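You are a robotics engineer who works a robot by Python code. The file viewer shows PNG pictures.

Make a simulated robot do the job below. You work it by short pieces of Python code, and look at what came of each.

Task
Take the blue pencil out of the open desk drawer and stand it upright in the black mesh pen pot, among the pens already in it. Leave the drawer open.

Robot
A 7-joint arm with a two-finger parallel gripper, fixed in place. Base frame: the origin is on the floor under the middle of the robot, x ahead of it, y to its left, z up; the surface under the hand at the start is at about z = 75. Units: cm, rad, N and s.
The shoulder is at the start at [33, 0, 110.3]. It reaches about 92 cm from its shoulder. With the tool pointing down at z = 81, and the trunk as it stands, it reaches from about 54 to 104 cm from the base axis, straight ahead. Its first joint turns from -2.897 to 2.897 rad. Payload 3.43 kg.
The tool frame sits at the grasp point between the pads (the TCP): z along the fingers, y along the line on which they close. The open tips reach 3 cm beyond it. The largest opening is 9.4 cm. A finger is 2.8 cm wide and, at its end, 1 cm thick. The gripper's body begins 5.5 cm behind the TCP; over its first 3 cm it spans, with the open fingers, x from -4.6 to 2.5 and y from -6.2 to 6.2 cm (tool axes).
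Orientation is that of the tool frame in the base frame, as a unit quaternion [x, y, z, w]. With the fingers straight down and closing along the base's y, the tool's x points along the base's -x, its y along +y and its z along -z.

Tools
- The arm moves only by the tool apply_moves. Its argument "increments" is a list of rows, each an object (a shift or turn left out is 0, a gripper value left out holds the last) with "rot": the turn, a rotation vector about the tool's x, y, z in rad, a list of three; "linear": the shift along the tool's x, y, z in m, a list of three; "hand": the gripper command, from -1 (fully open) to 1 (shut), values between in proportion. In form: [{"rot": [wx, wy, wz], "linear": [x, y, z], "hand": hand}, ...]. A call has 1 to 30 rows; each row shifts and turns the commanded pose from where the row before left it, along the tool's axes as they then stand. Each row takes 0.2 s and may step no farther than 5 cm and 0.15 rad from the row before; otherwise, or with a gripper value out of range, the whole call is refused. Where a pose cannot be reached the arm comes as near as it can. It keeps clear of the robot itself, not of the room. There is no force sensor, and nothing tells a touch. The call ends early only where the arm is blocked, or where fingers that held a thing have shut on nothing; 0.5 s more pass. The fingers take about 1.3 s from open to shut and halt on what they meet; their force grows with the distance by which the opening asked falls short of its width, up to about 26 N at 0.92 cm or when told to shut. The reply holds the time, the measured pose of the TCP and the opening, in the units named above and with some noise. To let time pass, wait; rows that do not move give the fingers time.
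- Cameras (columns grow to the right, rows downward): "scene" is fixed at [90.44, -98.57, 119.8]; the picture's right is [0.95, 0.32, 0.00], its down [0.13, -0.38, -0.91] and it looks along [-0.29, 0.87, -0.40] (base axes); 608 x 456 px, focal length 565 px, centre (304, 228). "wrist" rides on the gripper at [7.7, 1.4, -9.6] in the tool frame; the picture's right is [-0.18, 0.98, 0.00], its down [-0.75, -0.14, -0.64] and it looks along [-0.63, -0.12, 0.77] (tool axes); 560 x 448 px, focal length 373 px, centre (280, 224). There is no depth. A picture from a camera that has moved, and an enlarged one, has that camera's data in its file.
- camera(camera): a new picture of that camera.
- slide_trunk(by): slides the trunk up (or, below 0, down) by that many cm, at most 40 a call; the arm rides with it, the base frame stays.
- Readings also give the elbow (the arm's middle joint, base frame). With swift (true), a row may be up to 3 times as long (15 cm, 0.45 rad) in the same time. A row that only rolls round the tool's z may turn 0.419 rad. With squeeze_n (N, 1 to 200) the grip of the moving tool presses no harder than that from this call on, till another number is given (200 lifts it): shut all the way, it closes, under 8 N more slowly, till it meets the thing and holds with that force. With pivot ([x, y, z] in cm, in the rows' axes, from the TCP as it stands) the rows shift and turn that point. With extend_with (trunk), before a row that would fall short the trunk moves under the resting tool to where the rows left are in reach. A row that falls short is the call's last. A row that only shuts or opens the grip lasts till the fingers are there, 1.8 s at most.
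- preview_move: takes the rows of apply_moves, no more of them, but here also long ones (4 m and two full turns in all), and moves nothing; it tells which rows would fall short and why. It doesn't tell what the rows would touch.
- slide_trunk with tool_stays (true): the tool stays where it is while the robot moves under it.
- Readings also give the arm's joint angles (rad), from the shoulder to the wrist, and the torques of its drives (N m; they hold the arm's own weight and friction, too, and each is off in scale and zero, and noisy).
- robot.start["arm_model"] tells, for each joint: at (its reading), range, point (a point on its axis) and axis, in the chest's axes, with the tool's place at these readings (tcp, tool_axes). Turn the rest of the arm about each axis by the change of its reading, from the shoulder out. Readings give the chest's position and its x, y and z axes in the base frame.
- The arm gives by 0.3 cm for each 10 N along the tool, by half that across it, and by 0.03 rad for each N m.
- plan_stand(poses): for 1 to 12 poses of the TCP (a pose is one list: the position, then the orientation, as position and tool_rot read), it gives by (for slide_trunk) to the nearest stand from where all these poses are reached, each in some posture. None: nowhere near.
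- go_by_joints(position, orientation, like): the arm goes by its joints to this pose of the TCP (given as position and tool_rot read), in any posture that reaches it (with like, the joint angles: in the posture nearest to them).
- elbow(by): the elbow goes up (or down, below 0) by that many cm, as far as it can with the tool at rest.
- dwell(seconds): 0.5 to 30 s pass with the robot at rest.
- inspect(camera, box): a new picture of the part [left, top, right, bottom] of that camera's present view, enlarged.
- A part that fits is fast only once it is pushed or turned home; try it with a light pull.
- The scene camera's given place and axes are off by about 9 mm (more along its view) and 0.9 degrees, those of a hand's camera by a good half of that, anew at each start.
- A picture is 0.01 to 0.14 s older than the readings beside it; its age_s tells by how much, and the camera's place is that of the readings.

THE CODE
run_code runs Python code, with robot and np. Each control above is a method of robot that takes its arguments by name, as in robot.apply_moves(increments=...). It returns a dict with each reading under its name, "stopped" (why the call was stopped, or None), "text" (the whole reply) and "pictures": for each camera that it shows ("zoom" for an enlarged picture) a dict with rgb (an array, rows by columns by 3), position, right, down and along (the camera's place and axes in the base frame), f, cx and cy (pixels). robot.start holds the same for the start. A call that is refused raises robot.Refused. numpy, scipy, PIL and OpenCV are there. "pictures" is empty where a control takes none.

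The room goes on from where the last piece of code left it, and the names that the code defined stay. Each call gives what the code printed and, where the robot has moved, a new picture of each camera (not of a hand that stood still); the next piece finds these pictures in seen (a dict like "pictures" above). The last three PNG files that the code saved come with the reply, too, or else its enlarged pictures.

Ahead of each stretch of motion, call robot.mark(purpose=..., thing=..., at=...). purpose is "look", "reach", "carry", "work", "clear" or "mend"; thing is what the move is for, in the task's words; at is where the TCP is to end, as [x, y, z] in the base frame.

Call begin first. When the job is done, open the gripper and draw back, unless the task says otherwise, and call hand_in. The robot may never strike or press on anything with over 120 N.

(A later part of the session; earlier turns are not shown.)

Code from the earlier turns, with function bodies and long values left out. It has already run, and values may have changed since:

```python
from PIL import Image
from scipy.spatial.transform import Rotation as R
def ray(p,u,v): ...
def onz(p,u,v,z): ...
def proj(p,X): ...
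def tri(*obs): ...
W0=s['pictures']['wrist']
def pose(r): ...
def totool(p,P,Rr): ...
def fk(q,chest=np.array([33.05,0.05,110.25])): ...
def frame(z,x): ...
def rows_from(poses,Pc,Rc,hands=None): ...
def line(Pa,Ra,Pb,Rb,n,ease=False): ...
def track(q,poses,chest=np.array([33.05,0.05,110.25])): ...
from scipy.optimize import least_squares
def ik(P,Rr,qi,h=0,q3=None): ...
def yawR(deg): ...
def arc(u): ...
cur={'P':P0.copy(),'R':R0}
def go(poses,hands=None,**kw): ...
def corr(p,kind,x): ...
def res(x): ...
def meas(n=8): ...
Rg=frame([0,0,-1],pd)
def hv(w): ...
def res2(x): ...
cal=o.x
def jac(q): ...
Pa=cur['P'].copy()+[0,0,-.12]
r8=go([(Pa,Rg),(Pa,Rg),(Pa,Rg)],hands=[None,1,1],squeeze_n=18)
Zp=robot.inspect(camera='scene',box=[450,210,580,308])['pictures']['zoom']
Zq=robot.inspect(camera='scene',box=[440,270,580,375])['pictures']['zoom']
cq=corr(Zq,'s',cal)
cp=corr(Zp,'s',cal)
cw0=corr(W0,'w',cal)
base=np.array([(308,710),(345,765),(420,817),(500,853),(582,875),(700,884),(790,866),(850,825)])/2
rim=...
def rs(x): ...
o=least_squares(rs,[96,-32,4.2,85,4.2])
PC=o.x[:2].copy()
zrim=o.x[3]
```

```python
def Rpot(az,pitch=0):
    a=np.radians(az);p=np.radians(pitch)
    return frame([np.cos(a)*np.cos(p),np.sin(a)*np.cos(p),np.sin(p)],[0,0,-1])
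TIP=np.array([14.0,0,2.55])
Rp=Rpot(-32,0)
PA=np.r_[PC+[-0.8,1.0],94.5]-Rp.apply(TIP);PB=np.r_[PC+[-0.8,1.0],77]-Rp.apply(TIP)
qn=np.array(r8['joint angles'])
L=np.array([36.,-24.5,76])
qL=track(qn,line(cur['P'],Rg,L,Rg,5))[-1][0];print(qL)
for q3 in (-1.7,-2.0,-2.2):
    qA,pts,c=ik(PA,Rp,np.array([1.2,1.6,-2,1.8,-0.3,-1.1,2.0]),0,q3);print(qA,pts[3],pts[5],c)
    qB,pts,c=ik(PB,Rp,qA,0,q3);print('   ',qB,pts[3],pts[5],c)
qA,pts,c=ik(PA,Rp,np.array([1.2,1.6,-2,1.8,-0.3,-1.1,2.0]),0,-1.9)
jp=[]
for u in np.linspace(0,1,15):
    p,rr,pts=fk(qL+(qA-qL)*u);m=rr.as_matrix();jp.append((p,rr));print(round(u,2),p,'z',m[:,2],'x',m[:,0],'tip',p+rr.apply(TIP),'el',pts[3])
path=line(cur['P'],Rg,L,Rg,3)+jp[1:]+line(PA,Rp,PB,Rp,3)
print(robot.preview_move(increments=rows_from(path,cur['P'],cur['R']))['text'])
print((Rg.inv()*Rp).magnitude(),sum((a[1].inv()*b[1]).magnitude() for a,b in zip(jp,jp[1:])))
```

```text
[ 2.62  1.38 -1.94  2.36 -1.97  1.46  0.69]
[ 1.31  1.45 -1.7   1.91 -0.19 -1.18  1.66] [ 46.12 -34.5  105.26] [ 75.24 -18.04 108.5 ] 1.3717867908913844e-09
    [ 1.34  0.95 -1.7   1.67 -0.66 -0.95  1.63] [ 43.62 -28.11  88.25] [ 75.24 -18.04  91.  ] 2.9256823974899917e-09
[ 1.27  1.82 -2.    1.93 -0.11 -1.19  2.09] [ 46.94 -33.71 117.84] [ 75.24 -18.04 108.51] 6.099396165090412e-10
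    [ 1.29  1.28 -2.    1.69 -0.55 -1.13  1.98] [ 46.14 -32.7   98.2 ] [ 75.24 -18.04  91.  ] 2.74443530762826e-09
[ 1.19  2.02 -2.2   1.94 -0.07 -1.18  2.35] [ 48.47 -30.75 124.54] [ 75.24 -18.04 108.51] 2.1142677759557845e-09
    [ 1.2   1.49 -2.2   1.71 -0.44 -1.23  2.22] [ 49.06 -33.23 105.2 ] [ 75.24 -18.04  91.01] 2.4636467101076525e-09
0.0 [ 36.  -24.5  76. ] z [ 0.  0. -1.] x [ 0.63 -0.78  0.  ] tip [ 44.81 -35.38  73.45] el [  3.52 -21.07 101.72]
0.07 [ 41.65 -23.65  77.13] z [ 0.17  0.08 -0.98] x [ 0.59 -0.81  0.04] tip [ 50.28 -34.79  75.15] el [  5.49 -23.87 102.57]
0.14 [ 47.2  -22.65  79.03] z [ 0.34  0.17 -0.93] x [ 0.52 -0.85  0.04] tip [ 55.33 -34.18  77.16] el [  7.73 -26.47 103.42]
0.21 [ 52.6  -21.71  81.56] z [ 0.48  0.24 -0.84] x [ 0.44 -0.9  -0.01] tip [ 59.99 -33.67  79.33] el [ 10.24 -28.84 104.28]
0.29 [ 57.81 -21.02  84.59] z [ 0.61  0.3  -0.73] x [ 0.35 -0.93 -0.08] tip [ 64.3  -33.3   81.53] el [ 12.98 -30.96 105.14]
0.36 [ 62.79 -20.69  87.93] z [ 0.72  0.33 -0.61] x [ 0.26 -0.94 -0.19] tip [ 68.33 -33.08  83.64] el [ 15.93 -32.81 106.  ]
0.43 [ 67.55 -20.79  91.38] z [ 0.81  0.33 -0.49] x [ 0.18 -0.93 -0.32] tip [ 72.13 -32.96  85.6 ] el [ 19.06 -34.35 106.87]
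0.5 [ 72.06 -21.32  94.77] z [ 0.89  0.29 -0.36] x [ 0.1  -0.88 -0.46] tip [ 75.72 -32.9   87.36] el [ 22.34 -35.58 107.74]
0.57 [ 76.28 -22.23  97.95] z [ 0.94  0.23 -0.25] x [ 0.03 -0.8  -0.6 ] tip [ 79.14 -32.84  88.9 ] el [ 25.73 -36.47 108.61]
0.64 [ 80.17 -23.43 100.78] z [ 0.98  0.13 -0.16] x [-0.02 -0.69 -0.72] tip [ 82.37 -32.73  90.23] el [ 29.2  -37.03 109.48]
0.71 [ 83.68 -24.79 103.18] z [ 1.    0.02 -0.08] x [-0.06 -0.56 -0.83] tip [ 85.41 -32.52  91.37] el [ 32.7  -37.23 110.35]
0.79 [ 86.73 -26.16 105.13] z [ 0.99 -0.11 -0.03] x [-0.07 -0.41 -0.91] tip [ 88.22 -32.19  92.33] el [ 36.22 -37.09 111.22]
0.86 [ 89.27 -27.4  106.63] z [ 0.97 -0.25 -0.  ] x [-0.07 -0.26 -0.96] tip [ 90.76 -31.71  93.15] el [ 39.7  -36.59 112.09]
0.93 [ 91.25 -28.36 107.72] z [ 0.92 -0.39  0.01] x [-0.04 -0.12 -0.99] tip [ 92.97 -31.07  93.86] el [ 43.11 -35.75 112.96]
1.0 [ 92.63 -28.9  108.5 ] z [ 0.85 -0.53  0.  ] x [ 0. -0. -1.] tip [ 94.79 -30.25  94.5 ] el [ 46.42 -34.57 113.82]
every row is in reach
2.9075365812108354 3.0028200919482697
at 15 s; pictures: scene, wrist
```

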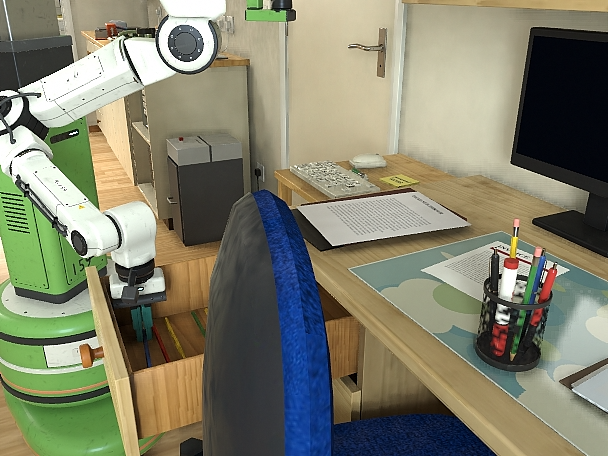

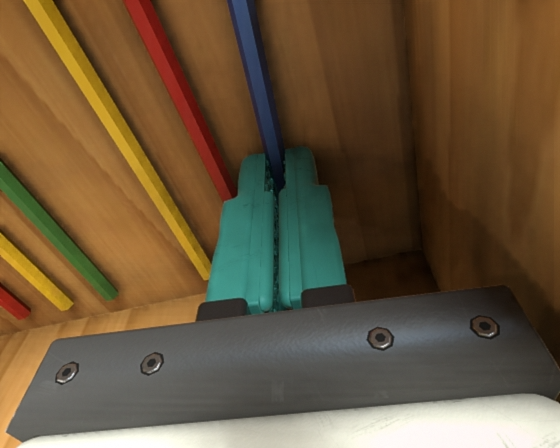

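```python
Pa=cur['P'].copy();L=np.array([37.,-24.,75])
path=[]
for u in np.linspace(0,1,10)[1:]:
    kz=0.25*u+0.75*(3*u*u-2*u**3);kxy=u**3.2
    path.append((np.r_[Pa[:2]+(L-Pa)[:2]*kxy,Pa[2]+(L-Pa)[2]*kz],Rg))
robot.mark(purpose='carry',thing='blue pencil',at=[float(a) for a in L])
r9=go(path)
P9,R9=pose(r9)
Z9a=robot.inspect(camera='wrist',box=[210,90,350,202])['pictures']['zoom']
Z9c=robot.inspect(camera='scene',box=[100,240,220,330])['pictures']['zoom']
```

```text
t: 17.0
position: [36.98, -23.94, 75.07]
tool_rot: [0.903, -0.43, 0.001, 0.0]
grip_width: 0.61
joint angles: [2.581, 1.358, -1.97, 2.36, -2.005, 1.452, 0.737]
joint torques: [-1.26, 13.49, 6.3, 3.99, 0.83, -0.01, 0.08]
elbow: [4.61, -22.07, 101.16]
joints allow a turn about the tool's z of: [2.618, -4.189]
trunk travel left (down, up): [-29.8, 31.2]
chest position: [33.03, 0.0, 110.29]
chest axes: [[1.0, 0.0, 0.0], [0.0, 1.0, 0.0001], [0.0, -0.0001, 1.0]]
err [-0.02  0.06  0.07] [-0.0009, -0.0018, 0.0014]
at 17 s; pictures: scene, wrist, 065_zoom.png, 066_zoom.png
```

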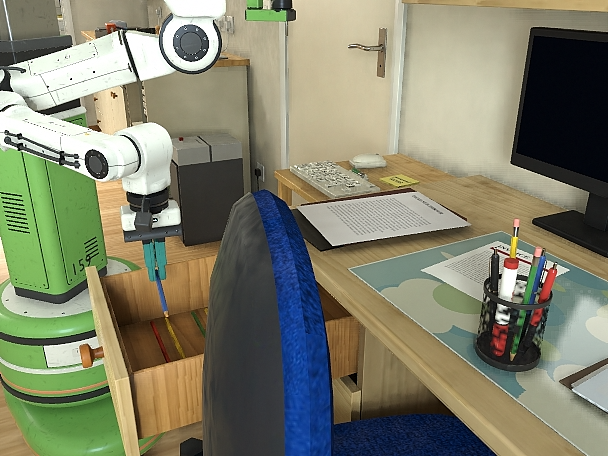

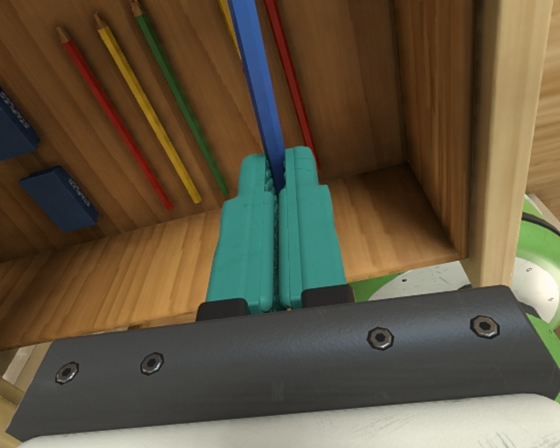

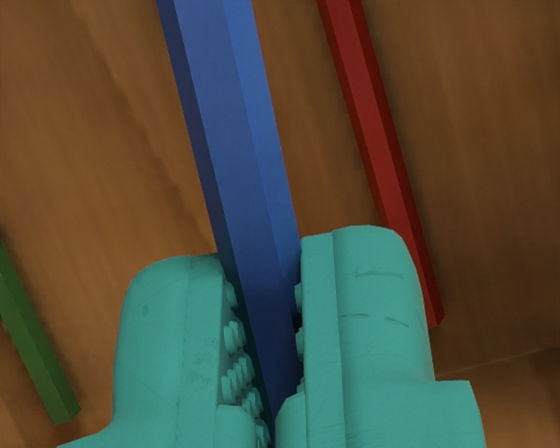

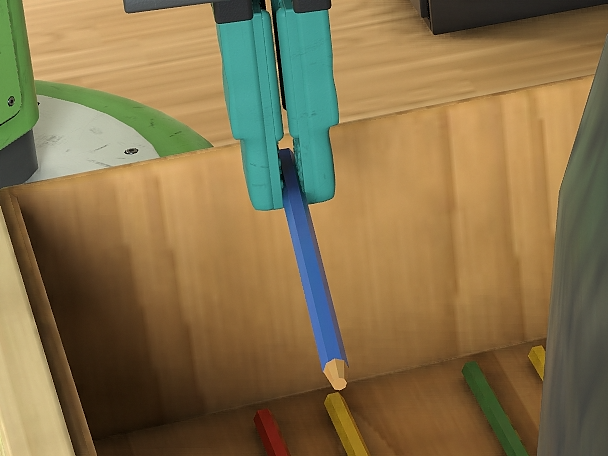

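```python
print(proj(corr(Z9c,'s',cal),P9+R9.apply(TIP)))
qL=ik(cur['P'],Rg,np.array(r9['joint angles']))[0]
Rp=Rpot(-35,0)
PA=np.r_[PC+[-0.6,0.9],95.]-Rp.apply(TIP)
qA=ik(PA,Rp,np.array([1.2,1.6,-2,1.8,-0.3,-1.1,2.0]),0,-1.95)[0]
N=28;path=[]
for i in range(1,N+1):
    v=i/N;u=0.5*v+0.5*(3*v*v-2*v**3)
    p,rr,_=fk(qL+(qA-qL)*u);b=np.sin(np.pi*u)
    path.append((p+np.array([4.5*b,6*b,1.5*b*u]),rr))
path[-1]=(PA,Rp)
for (q,pts),(p,rr) in list(zip(track(qL,path),path))[1::2]: print(p,'tip',p+rr.apply(TIP),q,pts[3])
rows=rows_from(path,cur['P'],cur['R'])
print(max(np.linalg.norm(r['linear']) for r in rows),max(np.linalg.norm(r['rot']) for r in rows))
print(robot.preview_move(increments=rows_from(path+[(PA-[0,0,9],Rp),(PA-[0,0,19],Rp)],cur['P'],cur['R']))['text'])
```

```text
[342.65 381.61]
[ 40.89 -22.55  75.62] tip [ 49.62 -33.56  73.35] [ 2.55  1.29 -1.94  2.36 -1.96  1.43  0.79] [  5.83 -22.64  98.64]
[ 45.91 -20.6   76.88] tip [ 54.34 -31.87  74.75] [ 2.49  1.19 -1.89  2.36 -1.9   1.41  0.88] [  8.15 -23.47  95.52]
[ 51.79 -18.36  78.99] tip [ 59.61 -30.01  76.65] [ 2.4   1.08 -1.81  2.35 -1.85  1.38  1.01] [ 11.63 -24.35  91.94]
[ 58.17 -16.22  82.03] tip [ 65.1  -28.27  78.97] [ 2.28  0.95 -1.71  2.32 -1.82  1.33  1.19] [ 16.3  -25.06  88.37]
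[ 64.74 -14.65  85.86] tip [ 70.52 -26.9   81.51] [ 2.12  0.84 -1.58  2.29 -1.83  1.26  1.4 ] [ 21.83 -25.41  85.45]
[ 71.15 -14.04  90.17] tip [ 75.65 -26.08  84.07] [ 1.93  0.76 -1.42  2.23 -1.87  1.17  1.64] [ 27.51 -25.5   83.7 ]
[ 77.09 -14.57  94.52] tip [ 80.32 -25.83  86.44] [ 1.72  0.72 -1.24  2.16 -1.96  1.06  1.9 ] [ 32.69 -25.57  83.2 ]
[ 82.25 -16.19  98.51] tip [ 84.41 -26.1   88.52] [ 1.54  0.72 -1.08  2.1  -2.1   0.97  2.19] [ 37.17 -25.51  83.45]
[ 86.42 -18.58 101.84] tip [ 87.82 -26.74  90.27] [ 1.38  0.72 -0.93  2.04 -2.3   0.92  2.49] [ 41.05 -24.99  83.85]
[ 89.48 -21.31 104.42] tip [ 90.51 -27.59  91.7 ] [ 1.23  0.72 -0.78  2.   -2.52  0.92  2.78] [ 44.41 -23.97  84.13]
[ 91.46 -23.95 106.29] tip [ 92.48 -28.49  92.84] [ 1.1   0.72 -0.65  1.98 -2.74  0.95  3.02] [ 47.22 -22.68  84.35]
[ 92.52 -26.17 107.58] tip [ 93.81 -29.3   93.75] [ 0.99  0.72 -0.55  1.96 -2.94  1.    3.21] [ 49.46 -21.4   84.58]
[ 92.9  -27.82 108.44] tip [ 94.59 -29.93  94.47] [ 0.91  0.73 -0.48  1.96 -3.11  1.05  3.37] [ 51.16 -20.29  84.83]
[ 92.9  -28.89 109.  ] tip [ 94.99 -30.35  95.  ] [ 0.85  0.73 -0.43  1.96 -3.24  1.1   3.47] [ 52.36 -19.44  85.04]
0.039068803363220175 0.14080039904432237
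would fall short: row 24, 25, 26, 27, 28, 29, 30 (row 24: joint 5, 7 at its end (1 is at the shoulder); short by 0.5 cm and 0.052 rad; another posture of the arm reaches the last pose; with extend_with the robot looks for a place from which the rows are in reach)
at 17 s; pictures: scene, wrist
```

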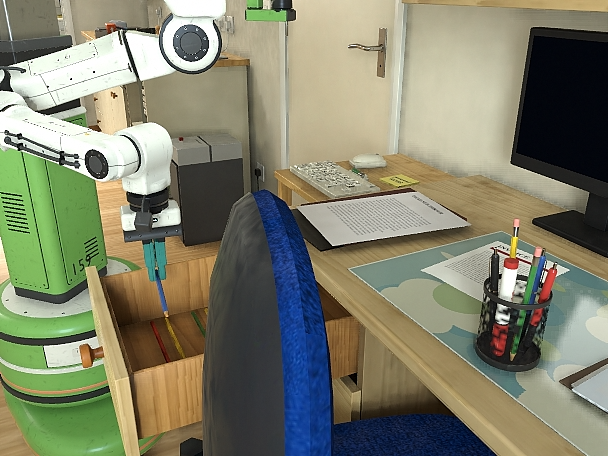

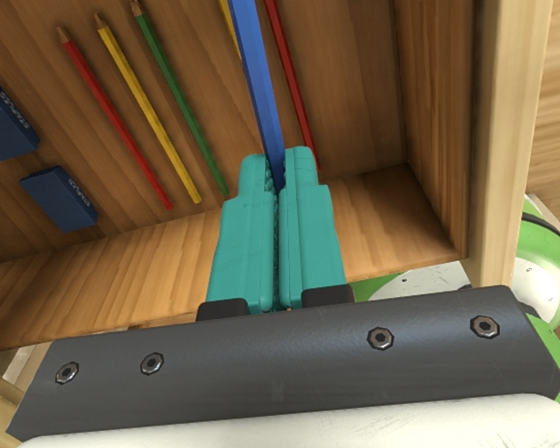

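```python
for az,off in [(-35,[0,0,0]),(-40,[0,0,0]),(-35,[-4,5,0]),(-35,[-5,8,0])]:
  for q3 in (-2.0,-2.2):
    Rq=Rpot(az);Pq=np.r_[PC+[-0.6,0.9],95.]-Rq.apply(TIP)+off
    qA=ik(Pq,Rq,np.array([1.2,1.6,-2,1.8,-0.3,-1.1,2.0]),0,q3)[0]
    print(az,off,qA)
    print('  tips',[tuple((fk(qL+(qA-qL)*u)[0]+fk(qL+(qA-qL)*u)[1].apply(TIP)).round(0).tolist()) for u in (.05,.1,.2,.3,.4,.6,.8,.9)])
    Pe=np.r_[PC+[-0.6,0.9],77.]-Rq.apply(TIP)
    q,pts=track(qA,line(Pq,Rq,Pe,Rpot(az,4),8))[-1];print('  end',q,pts[3],pts[5])
```

```text
-35 [0, 0, 0] [ 1.24  1.83 -2.    1.93 -0.06 -1.25  2.08]
  tips [(49.0, -34.0, 73.0), (53.0, -34.0, 75.0), (59.0, -33.0, 77.0), (65.0, -32.0, 80.0), (70.0, -32.0, 82.0), (80.0, -32.0, 87.0), (88.0, -31.0, 91.0), (92.0, -31.0, 93.0)]
  end [ 1.14  1.51 -2.25  1.67 -0.44 -1.34  2.28] [ 50.95 -32.3  105.52] [ 76.14 -17.16  89.58]
-35 [0, 0, 0] [ 1.16  2.04 -2.2   1.94 -0.   -1.23  2.33]
  tips [(49.0, -34.0, 73.0), (52.0, -33.0, 74.0), (57.0, -32.0, 75.0), (62.0, -31.0, 77.0), (66.0, -31.0, 78.0), (76.0, -31.0, 82.0), (86.0, -31.0, 87.0), (91.0, -31.0, 90.0)]
  end [ 1.04  1.66 -2.44  1.7  -0.32 -1.41  2.48] [ 54.01 -30.77 110.76] [ 76.14 -17.16  89.58]
-40 [0, 0, 0] [ 1.19  1.83 -2.    1.92  0.01 -1.36  2.07]
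  tips [(50.0, -34.0, 73.0), (53.0, -33.0, 75.0), (60.0, -32.0, 77.0), (66.0, -32.0, 80.0), (71.0, -32.0, 83.0), (81.0, -32.0, 87.0), (89.0, -32.0, 91.0), (93.0, -31.0, 93.0)]
  end [ 1.09  1.52 -2.27  1.67 -0.34 -1.45  2.27] [ 52.7  -31.32 105.87] [ 77.37 -15.57  89.58]
-40 [0, 0, 0] [ 1.12  2.03 -2.2   1.94  0.09 -1.33  2.3 ]
  tips [(49.0, -34.0, 73.0), (52.0, -33.0, 74.0), (58.0, -32.0, 76.0), (63.0, -31.0, 77.0), (68.0, -31.0, 79.0), (77.0, -30.0, 82.0), (87.0, -31.0, 87.0), (91.0, -31.0, 91.0)]
  end [ 0.99  1.67 -2.45  1.7  -0.21 -1.5   2.47] [ 55.58 -29.63 110.94] [ 77.37 -15.57  89.58]
-35 [-4, 5, 0] [ 1.25  1.86 -2.    2.13 -0.04 -1.44  2.09]
  tips [(50.0, -34.0, 74.0), (53.0, -33.0, 75.0), (60.0, -31.0, 78.0), (66.0, -29.0, 82.0), (71.0, -28.0, 84.0), (79.0, -27.0, 89.0), (87.0, -26.0, 92.0), (89.0, -26.0, 93.0)]
  end [ 1.13  1.54 -2.29  1.68 -0.42 -1.36  2.32] [ 51.5  -32.12 106.54] [ 76.14 -17.16  89.58]
-35 [-4, 5, 0] [ 1.16  2.09 -2.2   2.15  0.04 -1.41  2.36]
  tips [(49.0, -34.0, 73.0), (52.0, -33.0, 74.0), (58.0, -30.0, 77.0), (63.0, -29.0, 79.0), (67.0, -28.0, 80.0), (76.0, -26.0, 84.0), (84.0, -25.0, 88.0), (88.0, -25.0, 91.0)]
  end [ 1.01  1.69 -2.48  1.7  -0.29 -1.42  2.52] [ 54.74 -30.22 111.85] [ 76.14 -17.16  89.58]
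-35 [-5, 8, 0] [ 1.21  1.87 -2.    2.2  -0.01 -1.54  2.09]
  tips [(50.0, -34.0, 74.0), (54.0, -32.0, 75.0), (61.0, -30.0, 79.0), (66.0, -28.0, 82.0), (71.0, -27.0, 85.0), (80.0, -25.0, 90.0), (87.0, -24.0, 93.0), (89.0, -23.0, 94.0)]
  end [ 1.11  1.55 -2.31  1.68 -0.4  -1.36  2.34] [ 51.84 -31.99 107.15] [ 76.14 -17.16  89.58]
-35 [-5, 8, 0] [ 1.12  2.11 -2.2   2.22  0.08 -1.5   2.37]
  tips [(49.0, -34.0, 74.0), (53.0, -32.0, 75.0), (58.0, -30.0, 77.0), (63.0, -28.0, 79.0), (68.0, -26.0, 81.0), (76.0, -23.0, 84.0), (84.0, -22.0, 88.0), (87.0, -22.0, 91.0)]
  end [ 0.99  1.71 -2.51  1.71 -0.27 -1.43  2.55] [ 55.17 -29.87 112.47] [ 76.14 -17.16  89.58]
at 17 s; pictures: none, as the robot has not moved
```

```python
Pq=np.r_[PC+[-0.6,0.9],95.5]-Rp.apply(TIP)+[-3.5,4.5,0]
qA=ik(Pq,Rp,np.array([1.2,1.6,-2,1.8,-0.3,-1.1,2.0]),0,-1.98)[0]
robot.mark(purpose='carry',thing='blue pencil',at=[float(a) for a in Pq])
r10=robot.go_by_joints(position=[float(a) for a in Pq],orientation=[float(a) for a in Rp.as_quat()],like=[float(a) for a in qA])
print(Pq,qA);print(r10['text'])
P10,R10=pose(r10);cur['P'],cur['R']=Pq.copy(),Rp
print(P10-Pq,(R10*Rp.inv()).as_rotvec().round(4).tolist())
Z10=robot.inspect(camera='scene',box=[350,60,600,248])['pictures']['zoom']
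```

```text
[ 89.4  -24.39 109.5 ] [ 1.25  1.85 -1.98  2.11 -0.03 -1.42  2.07]
t: 23.3
position: [89.43, -24.37, 109.43]
tool_rot: [0.213, 0.675, -0.211, 0.674]
grip_width: 0.61
joint angles: [1.269, 1.751, -1.909, 2.101, -0.07, -1.422, 1.958]
joint torques: [-2.06, 18.86, 9.52, -0.04, -1.0, -0.36, 0.07]
elbow: [47.04, -33.88, 115.66]
trunk travel left (down, up): [-29.8, 31.2]
chest position: [33.05, 0.01, 110.3]
chest axes: [[1.0, 0.0, -0.0001], [0.0, 1.0, 0.0], [0.0001, 0.0, 1.0]]
[ 0.03  0.02 -0.07] [0.0031, 0.0005, 0.0018]
at 23 s; pictures: scene, wrist, 071_zoom.png
```

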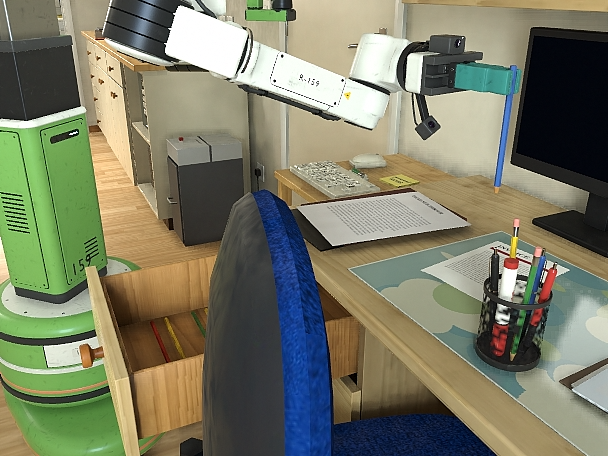

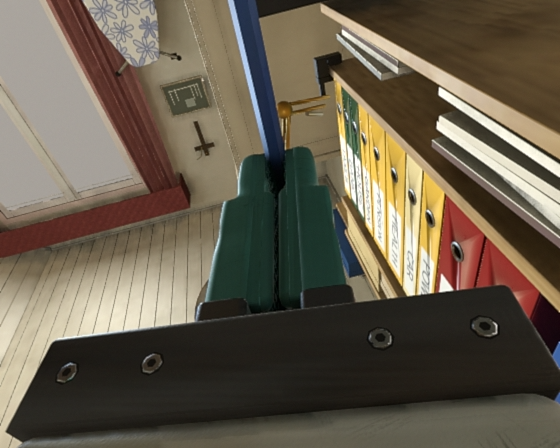

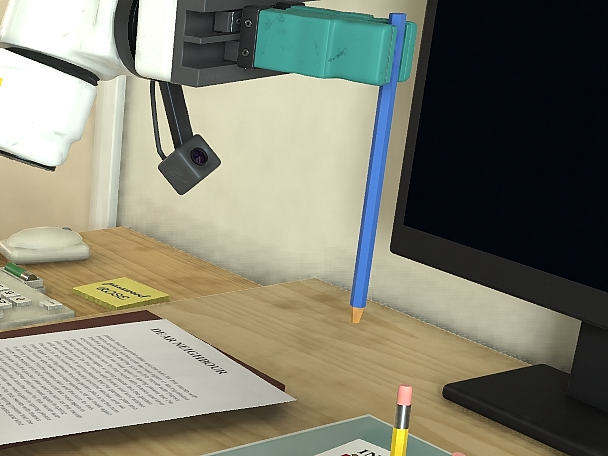

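```python
Z10b=robot.inspect(camera='scene',box=[410,55,600,198])['pictures']['zoom']
cs=corr(Z10b,'s',cal)
for X in (TIP,[-1.75,0,2.55],[-1.35,-1.3,2.95],[1.35,-1.3,2.95],[-1.35,1.3,2.95]): print(X,proj(cs,P10+R10.apply(X)))
print(R10.apply([0,1,0]))
```

```text
[14.    0.    2.55] [277.81 434.77]
[-1.75, 0, 2.55] [336.28  34.19]
[-1.35, -1.3, 2.95] [322.49  49.36]
[1.35, -1.3, 2.95] [311.79 123.96]
[-1.35, 1.3, 2.95] [365.05  43.74]
[0.57 0.82 0.  ]
at 23 s; pictures: 073_zoom.png
```

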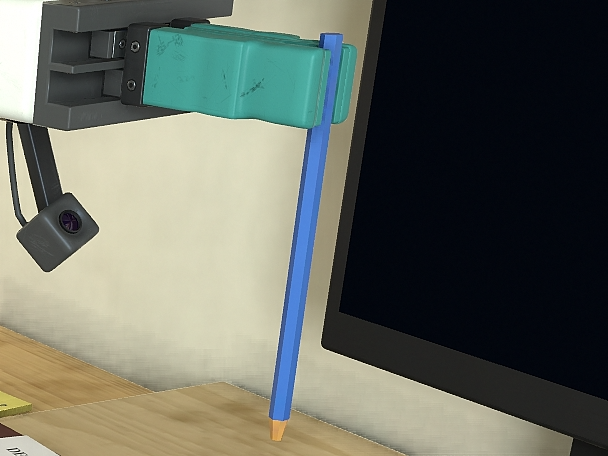

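```python
TIP=np.array([14.15,0,2.5]);Rf=Rpot(-35,4)
up=-Rf.apply([1,0,0]);T0=np.r_[PC+[-0.55,0.85],75.5]
def tipat(z): return T0+up*(z-75.5)/up[2]
Ts=cur['P']+Rp.apply(TIP);Tc=tipat(95.3);Te=tipat(91.5)
w=(Rp.inv()*Rf).as_rotvec();path=[]
for u in np.linspace(0,1,8)[1:]:
    u=u**1.2
    T=(1-u)**2*Ts+2*u*(1-u)*Tc+u*u*Te;rr=Rp*R.from_rotvec(w*u);path.append((T-rr.apply(TIP),rr))
for z in (90,88.5,87,85.5,84,82.5,81.3,80.5): path.append((tipat(z)-Rf.apply(TIP),Rf))
q,pts=track(r10['joint angles'],path)[-1];print(q,pts[3])
pv=robot.preview_move(increments=rows_from(path+[(tipat(76.5)-Rf.apply(TIP),Rf)],cur['P'],cur['R']));print(pv['text'])
if pv['text'].startswith('every'):
    robot.mark(purpose='carry',thing='blue pencil',at=[float(a) for a in tipat(77)-Rf.apply(TIP)])
    r11=go(path);P11,R11=pose(r11)
    Z11=robot.inspect(camera='scene',box=[360,170,608,375])['pictures']['zoom']
```

```text
[ 1.21  1.49 -2.15  1.77 -0.44 -1.34  2.15] [ 49.01 -33.28 105.37]
every row is in reach
t: 26.7
position: [91.95, -28.11, 94.4]
tool_rot: [0.204, 0.651, -0.221, 0.697]
grip_width: 0.61
joint angles: [1.204, 1.487, -2.145, 1.763, -0.445, -1.339, 2.149]
joint torques: [-1.52, 20.74, 8.79, 1.21, -0.75, -0.48, 0.09]
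elbow: [49.11, -33.04, 105.13]
joints allow a turn about the tool's z of: [2.094, -5.585]
trunk travel left (down, up): [-29.8, 31.2]
chest position: [33.03, -0.03, 110.19]
chest axes: [[1.0, 0.0, -0.0002], [0.0, 1.0, 0.0001], [0.0002, -0.0001, 1.0]]
err [ 0.05  0.09 -0.04] [-0.0025, 0.0024, -0.0001]
at 27 s; pictures: scene, wrist, 076_zoom.png
```

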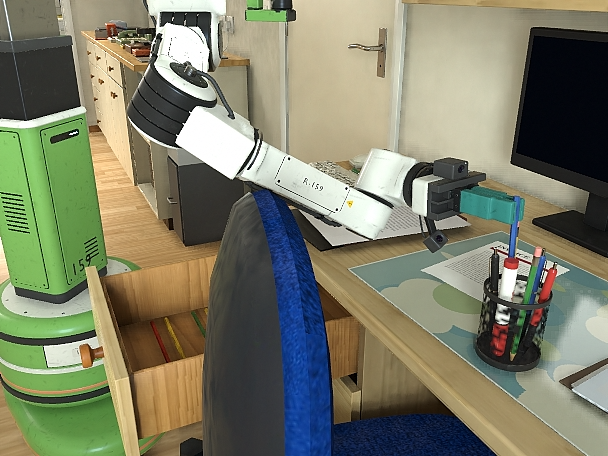

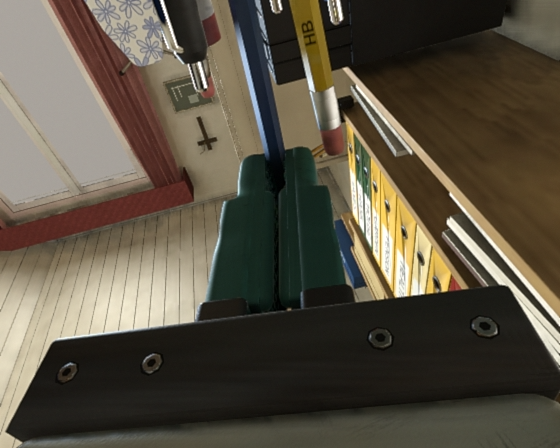

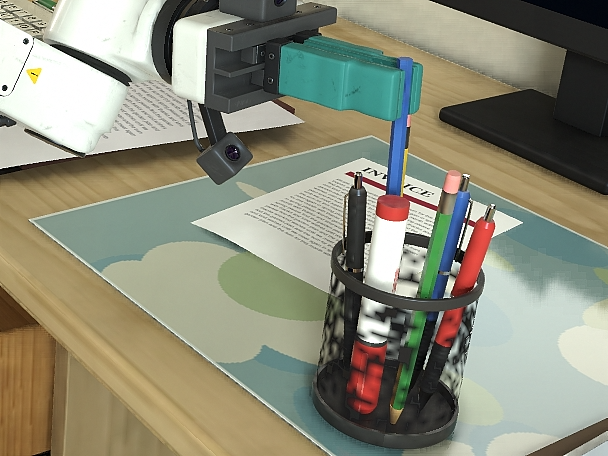

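```python
W11=seen['wrist'];cw=corr(W11,'w',cal)
for nm,a,b in [('yellow',(312,42),(336,152)),('black',(215,177),(202,90)),('green',(415,176),(209,95)),('blue',(440,181),(338,24)),('red',(494,244),(278,12))]:
    X,e=tri((cp,*a),(cw,*b));print(nm,X-np.r_[PC,0],e,R11.inv().apply(X-P11))
robot.inspect(camera='wrist',box=[140,0,390,200])
```

```text
yellow [-1.23  4.2  92.49] [0.05, 0.05] [1.99 2.26 1.23]
black [-3.27  1.01 89.57] [0.13, 0.13] [ 4.93 -1.51  1.18]
green [ 1.19 -4.02 92.5 ] [0.1, 0.1] [ 2.46 -3.09  7.91]
blue [ 2.46  2.53 89.68] [0.13, 0.13] [5.07 3.01 5.  ]
red [ 3.64 -0.95 89.63] [0.14, 0.14] [5.33 0.84 7.96]
at 27 s; pictures: 078_zoom.png
```

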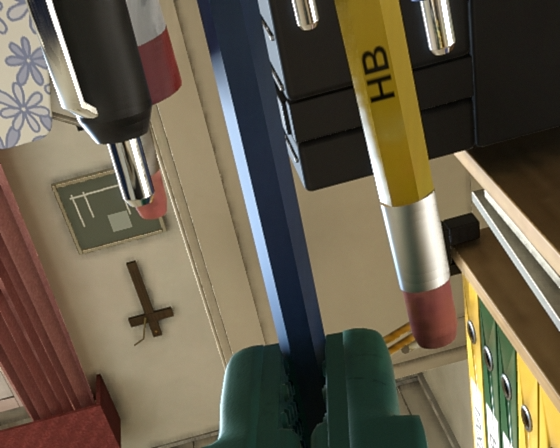

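```python
Pa=cur['P'].copy();yv=Rf.apply([0,1,0])
path=[(Pa-up*d-yv*.15*min(1,d),Rf) for d in (0.6,1.5,2.3,2.9,3.2)]
robot.mark(purpose='carry',thing='blue pencil',at=[float(a) for a in path[-1][0]])
r12=go(path)
robot.inspect(camera='wrist',box=[140,50,390,250])
robot.inspect(camera='scene',box=[400,200,608,375])
```

```text
t: 28.1
position: [91.98, -28.45, 91.17]
tool_rot: [0.205, 0.651, -0.222, 0.697]
grip_width: 0.61
joint angles: [1.19, 1.44, -2.185, 1.698, -0.494, -1.332, 2.192]
joint torques: [-1.82, 20.44, 8.62, 1.82, -0.64, -0.68, 0.05]
elbow: [49.3, -32.6, 103.52]
joints allow a turn about the tool's z of: [1.92, -5.585]
trunk travel left (down, up): [-29.8, 31.2]
chest position: [32.98, 0.03, 110.36]
chest axes: [[1.0, 0.0, -0.0002], [0.0, 1.0, 0.0001], [0.0002, -0.0001, 1.0]]
err [-0.02  0.   -0.08] [-0.0024, 0.0023, -0.0028]
at 28 s; pictures: scene, wrist, 080_zoom.png, 081_zoom.png
```

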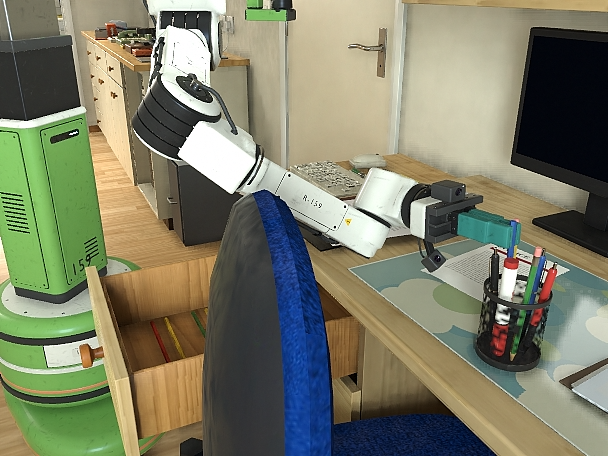

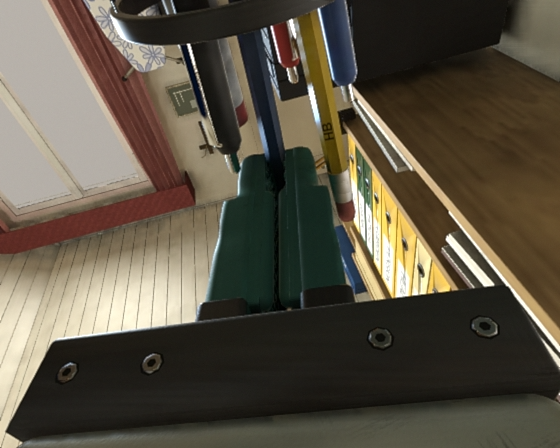

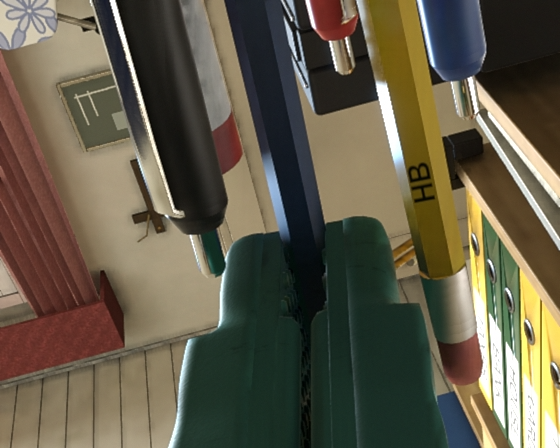

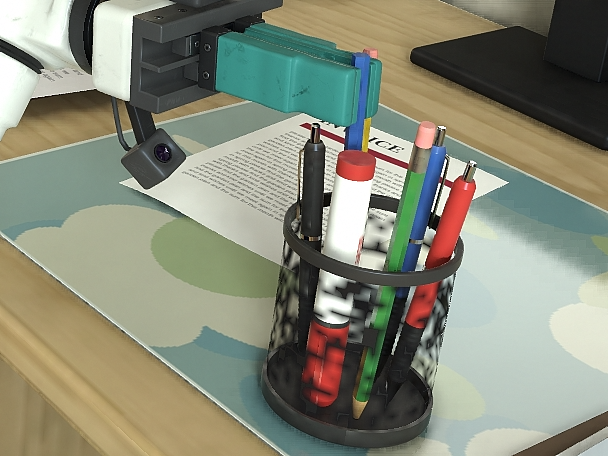

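```python
Pa=cur['P'].copy()
robot.mark(purpose='clear',thing='blue pencil',at=[float(a) for a in Pa])
r13=go([(Pa,Rf)]*2,hands=[hv(1.2)]*2)
robot.inspect(camera='wrist',box=[140,0,390,200])
robot.inspect(camera='scene',box=[400,200,608,375])
```

```text
t: 29.1
position: [92.03, -28.48, 91.31]
tool_rot: [0.205, 0.651, -0.222, 0.697]
grip_width: 1.22
joint angles: [1.19, 1.442, -2.183, 1.7, -0.492, -1.332, 2.19]
joint torques: [-1.8, 20.8, 8.68, 1.4, -0.69, -0.56, 0.11]
elbow: [49.3, -32.6, 103.52]
joints allow a turn about the tool's z of: [1.92, -5.585]
trunk travel left (down, up): [-29.8, 31.2]
chest position: [32.98, 0.03, 110.36]
chest axes: [[1.0, 0.0, -0.0002], [0.0, 1.0, 0.0001], [0.0002, -0.0001, 1.0]]
err [ 0.03 -0.03  0.06] [-0.0024, 0.0023, -0.0028]
at 29 s; pictures: scene, wrist, 084_zoom.png, 085_zoom.png
```

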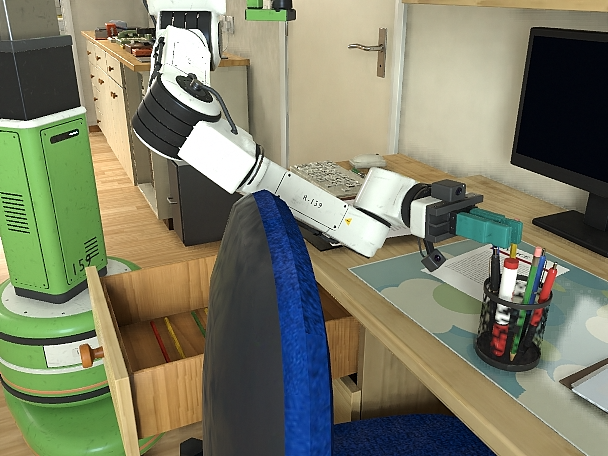

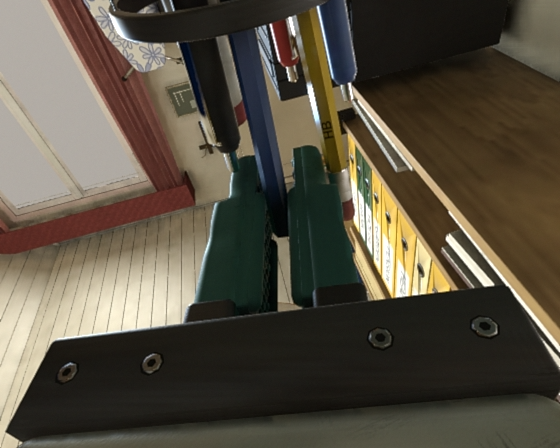

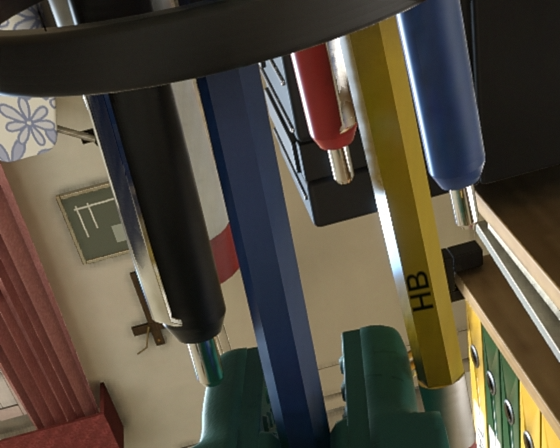

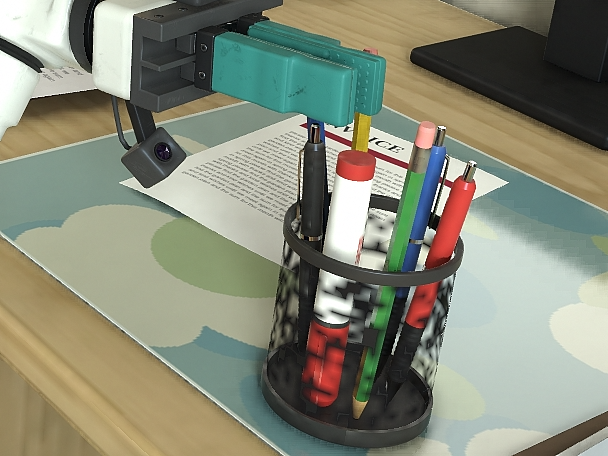

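```python
Pa=cur['P'].copy();back=-Rpot(-35).apply([0,0,1])
path=[(Pa+np.array([0,0,dz])+back*db,Rf) for dz,db in [(0.6,0),(1.7,0.1),(3.2,0.5),(5,1.3),(7,2.5),(9,4),(10.8,5.5),(12.2,6.8),(13.2,7.6),(13.6,8)]]
robot.mark(purpose='clear',thing='blue pencil',at=[float(a) for a in path[-1][0]])
r14=go(path,hands=[None]*4+[0.4,0,-0.4,-0.8,-1,-1])
Z14=robot.inspect(camera='scene',box=[420,205,608,375])['pictures']['zoom']
Z14b=robot.inspect(camera='scene',box=[100,270,240,390])['pictures']['zoom']
```

```text
t: 31.7
position: [85.44, -24.04, 104.82]
tool_rot: [0.204, 0.652, -0.219, 0.697]
grip_width: 9.36
joint angles: [1.321, 1.648, -2.023, 2.169, -0.297, -1.518, 1.99]
joint torques: [-2.16, 17.62, 8.92, 1.33, -1.0, -0.46, 0.08]
elbow: [45.78, -35.0, 111.38]
joints allow a turn about the tool's z of: [2.443, -1.396]
trunk travel left (down, up): [-29.8, 31.2]
chest position: [33.04, -0.14, 110.29]
chest axes: [[1.0, 0.0, -0.0002], [0.0, 1.0, 0.0001], [0.0002, -0.0001, 1.0]]
err [-0.   -0.18 -0.03] [0.0006, 0.0029, 0.0031]
at 32 s; pictures: scene, wrist, 088_zoom.png, 089_zoom.png
```

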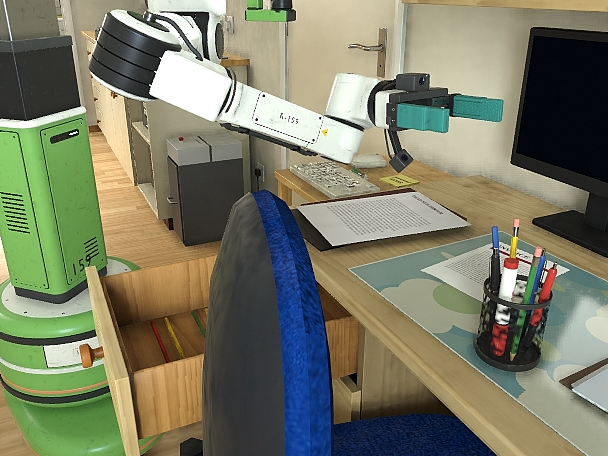

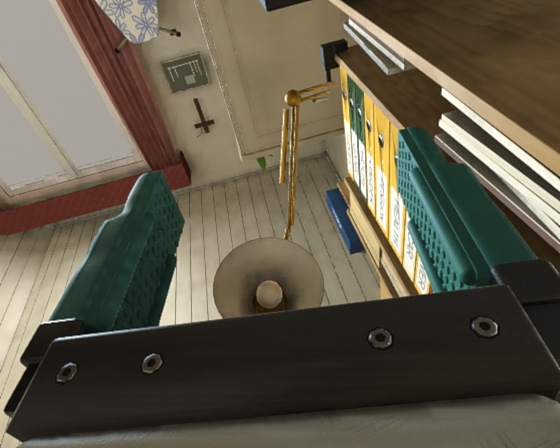

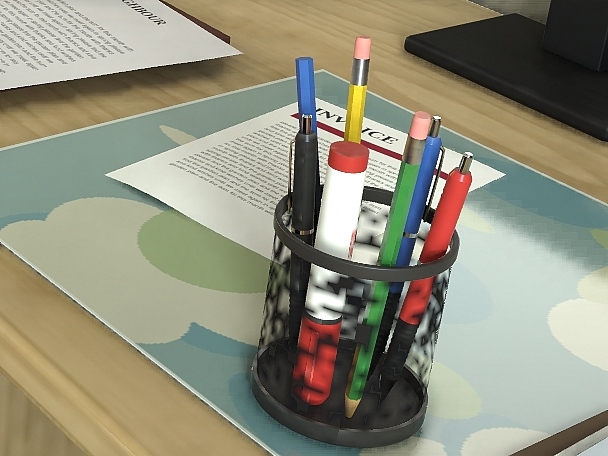

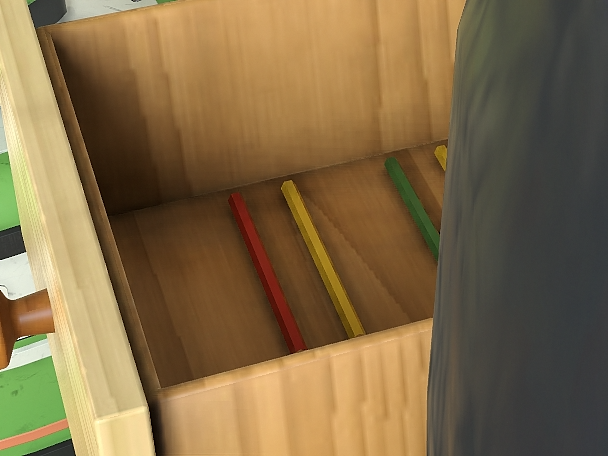

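```python
cs=corr(Z14,'s',cal)
for z in (90.5,90.8,91.1,91.4):
    X=onz(cs,304,60,z);d=X-T0;print(z,X[:2]-PC,round(np.linalg.norm(d),2),round(np.degrees(np.arccos(d[2]/np.linalg.norm(d))),1))
robot.inspect(camera='scene',box=[470,215,560,300])
```

```text
90.5 [-3.69  5.24] 15.94 19.8
90.8 [-3.7   4.49] 16.04 17.5
91.1 [-3.72  3.75] 16.18 15.4
91.4 [-3.73  3.  ] 16.36 13.6
at 32 s; pictures: 091_zoom.png
```

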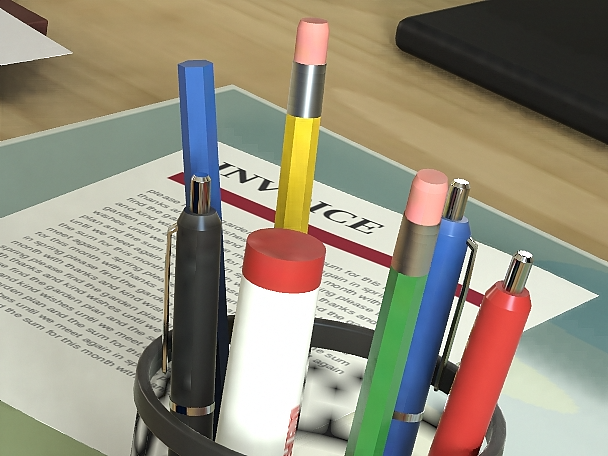

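Request:
hand_in()

```text
Handed in.
```

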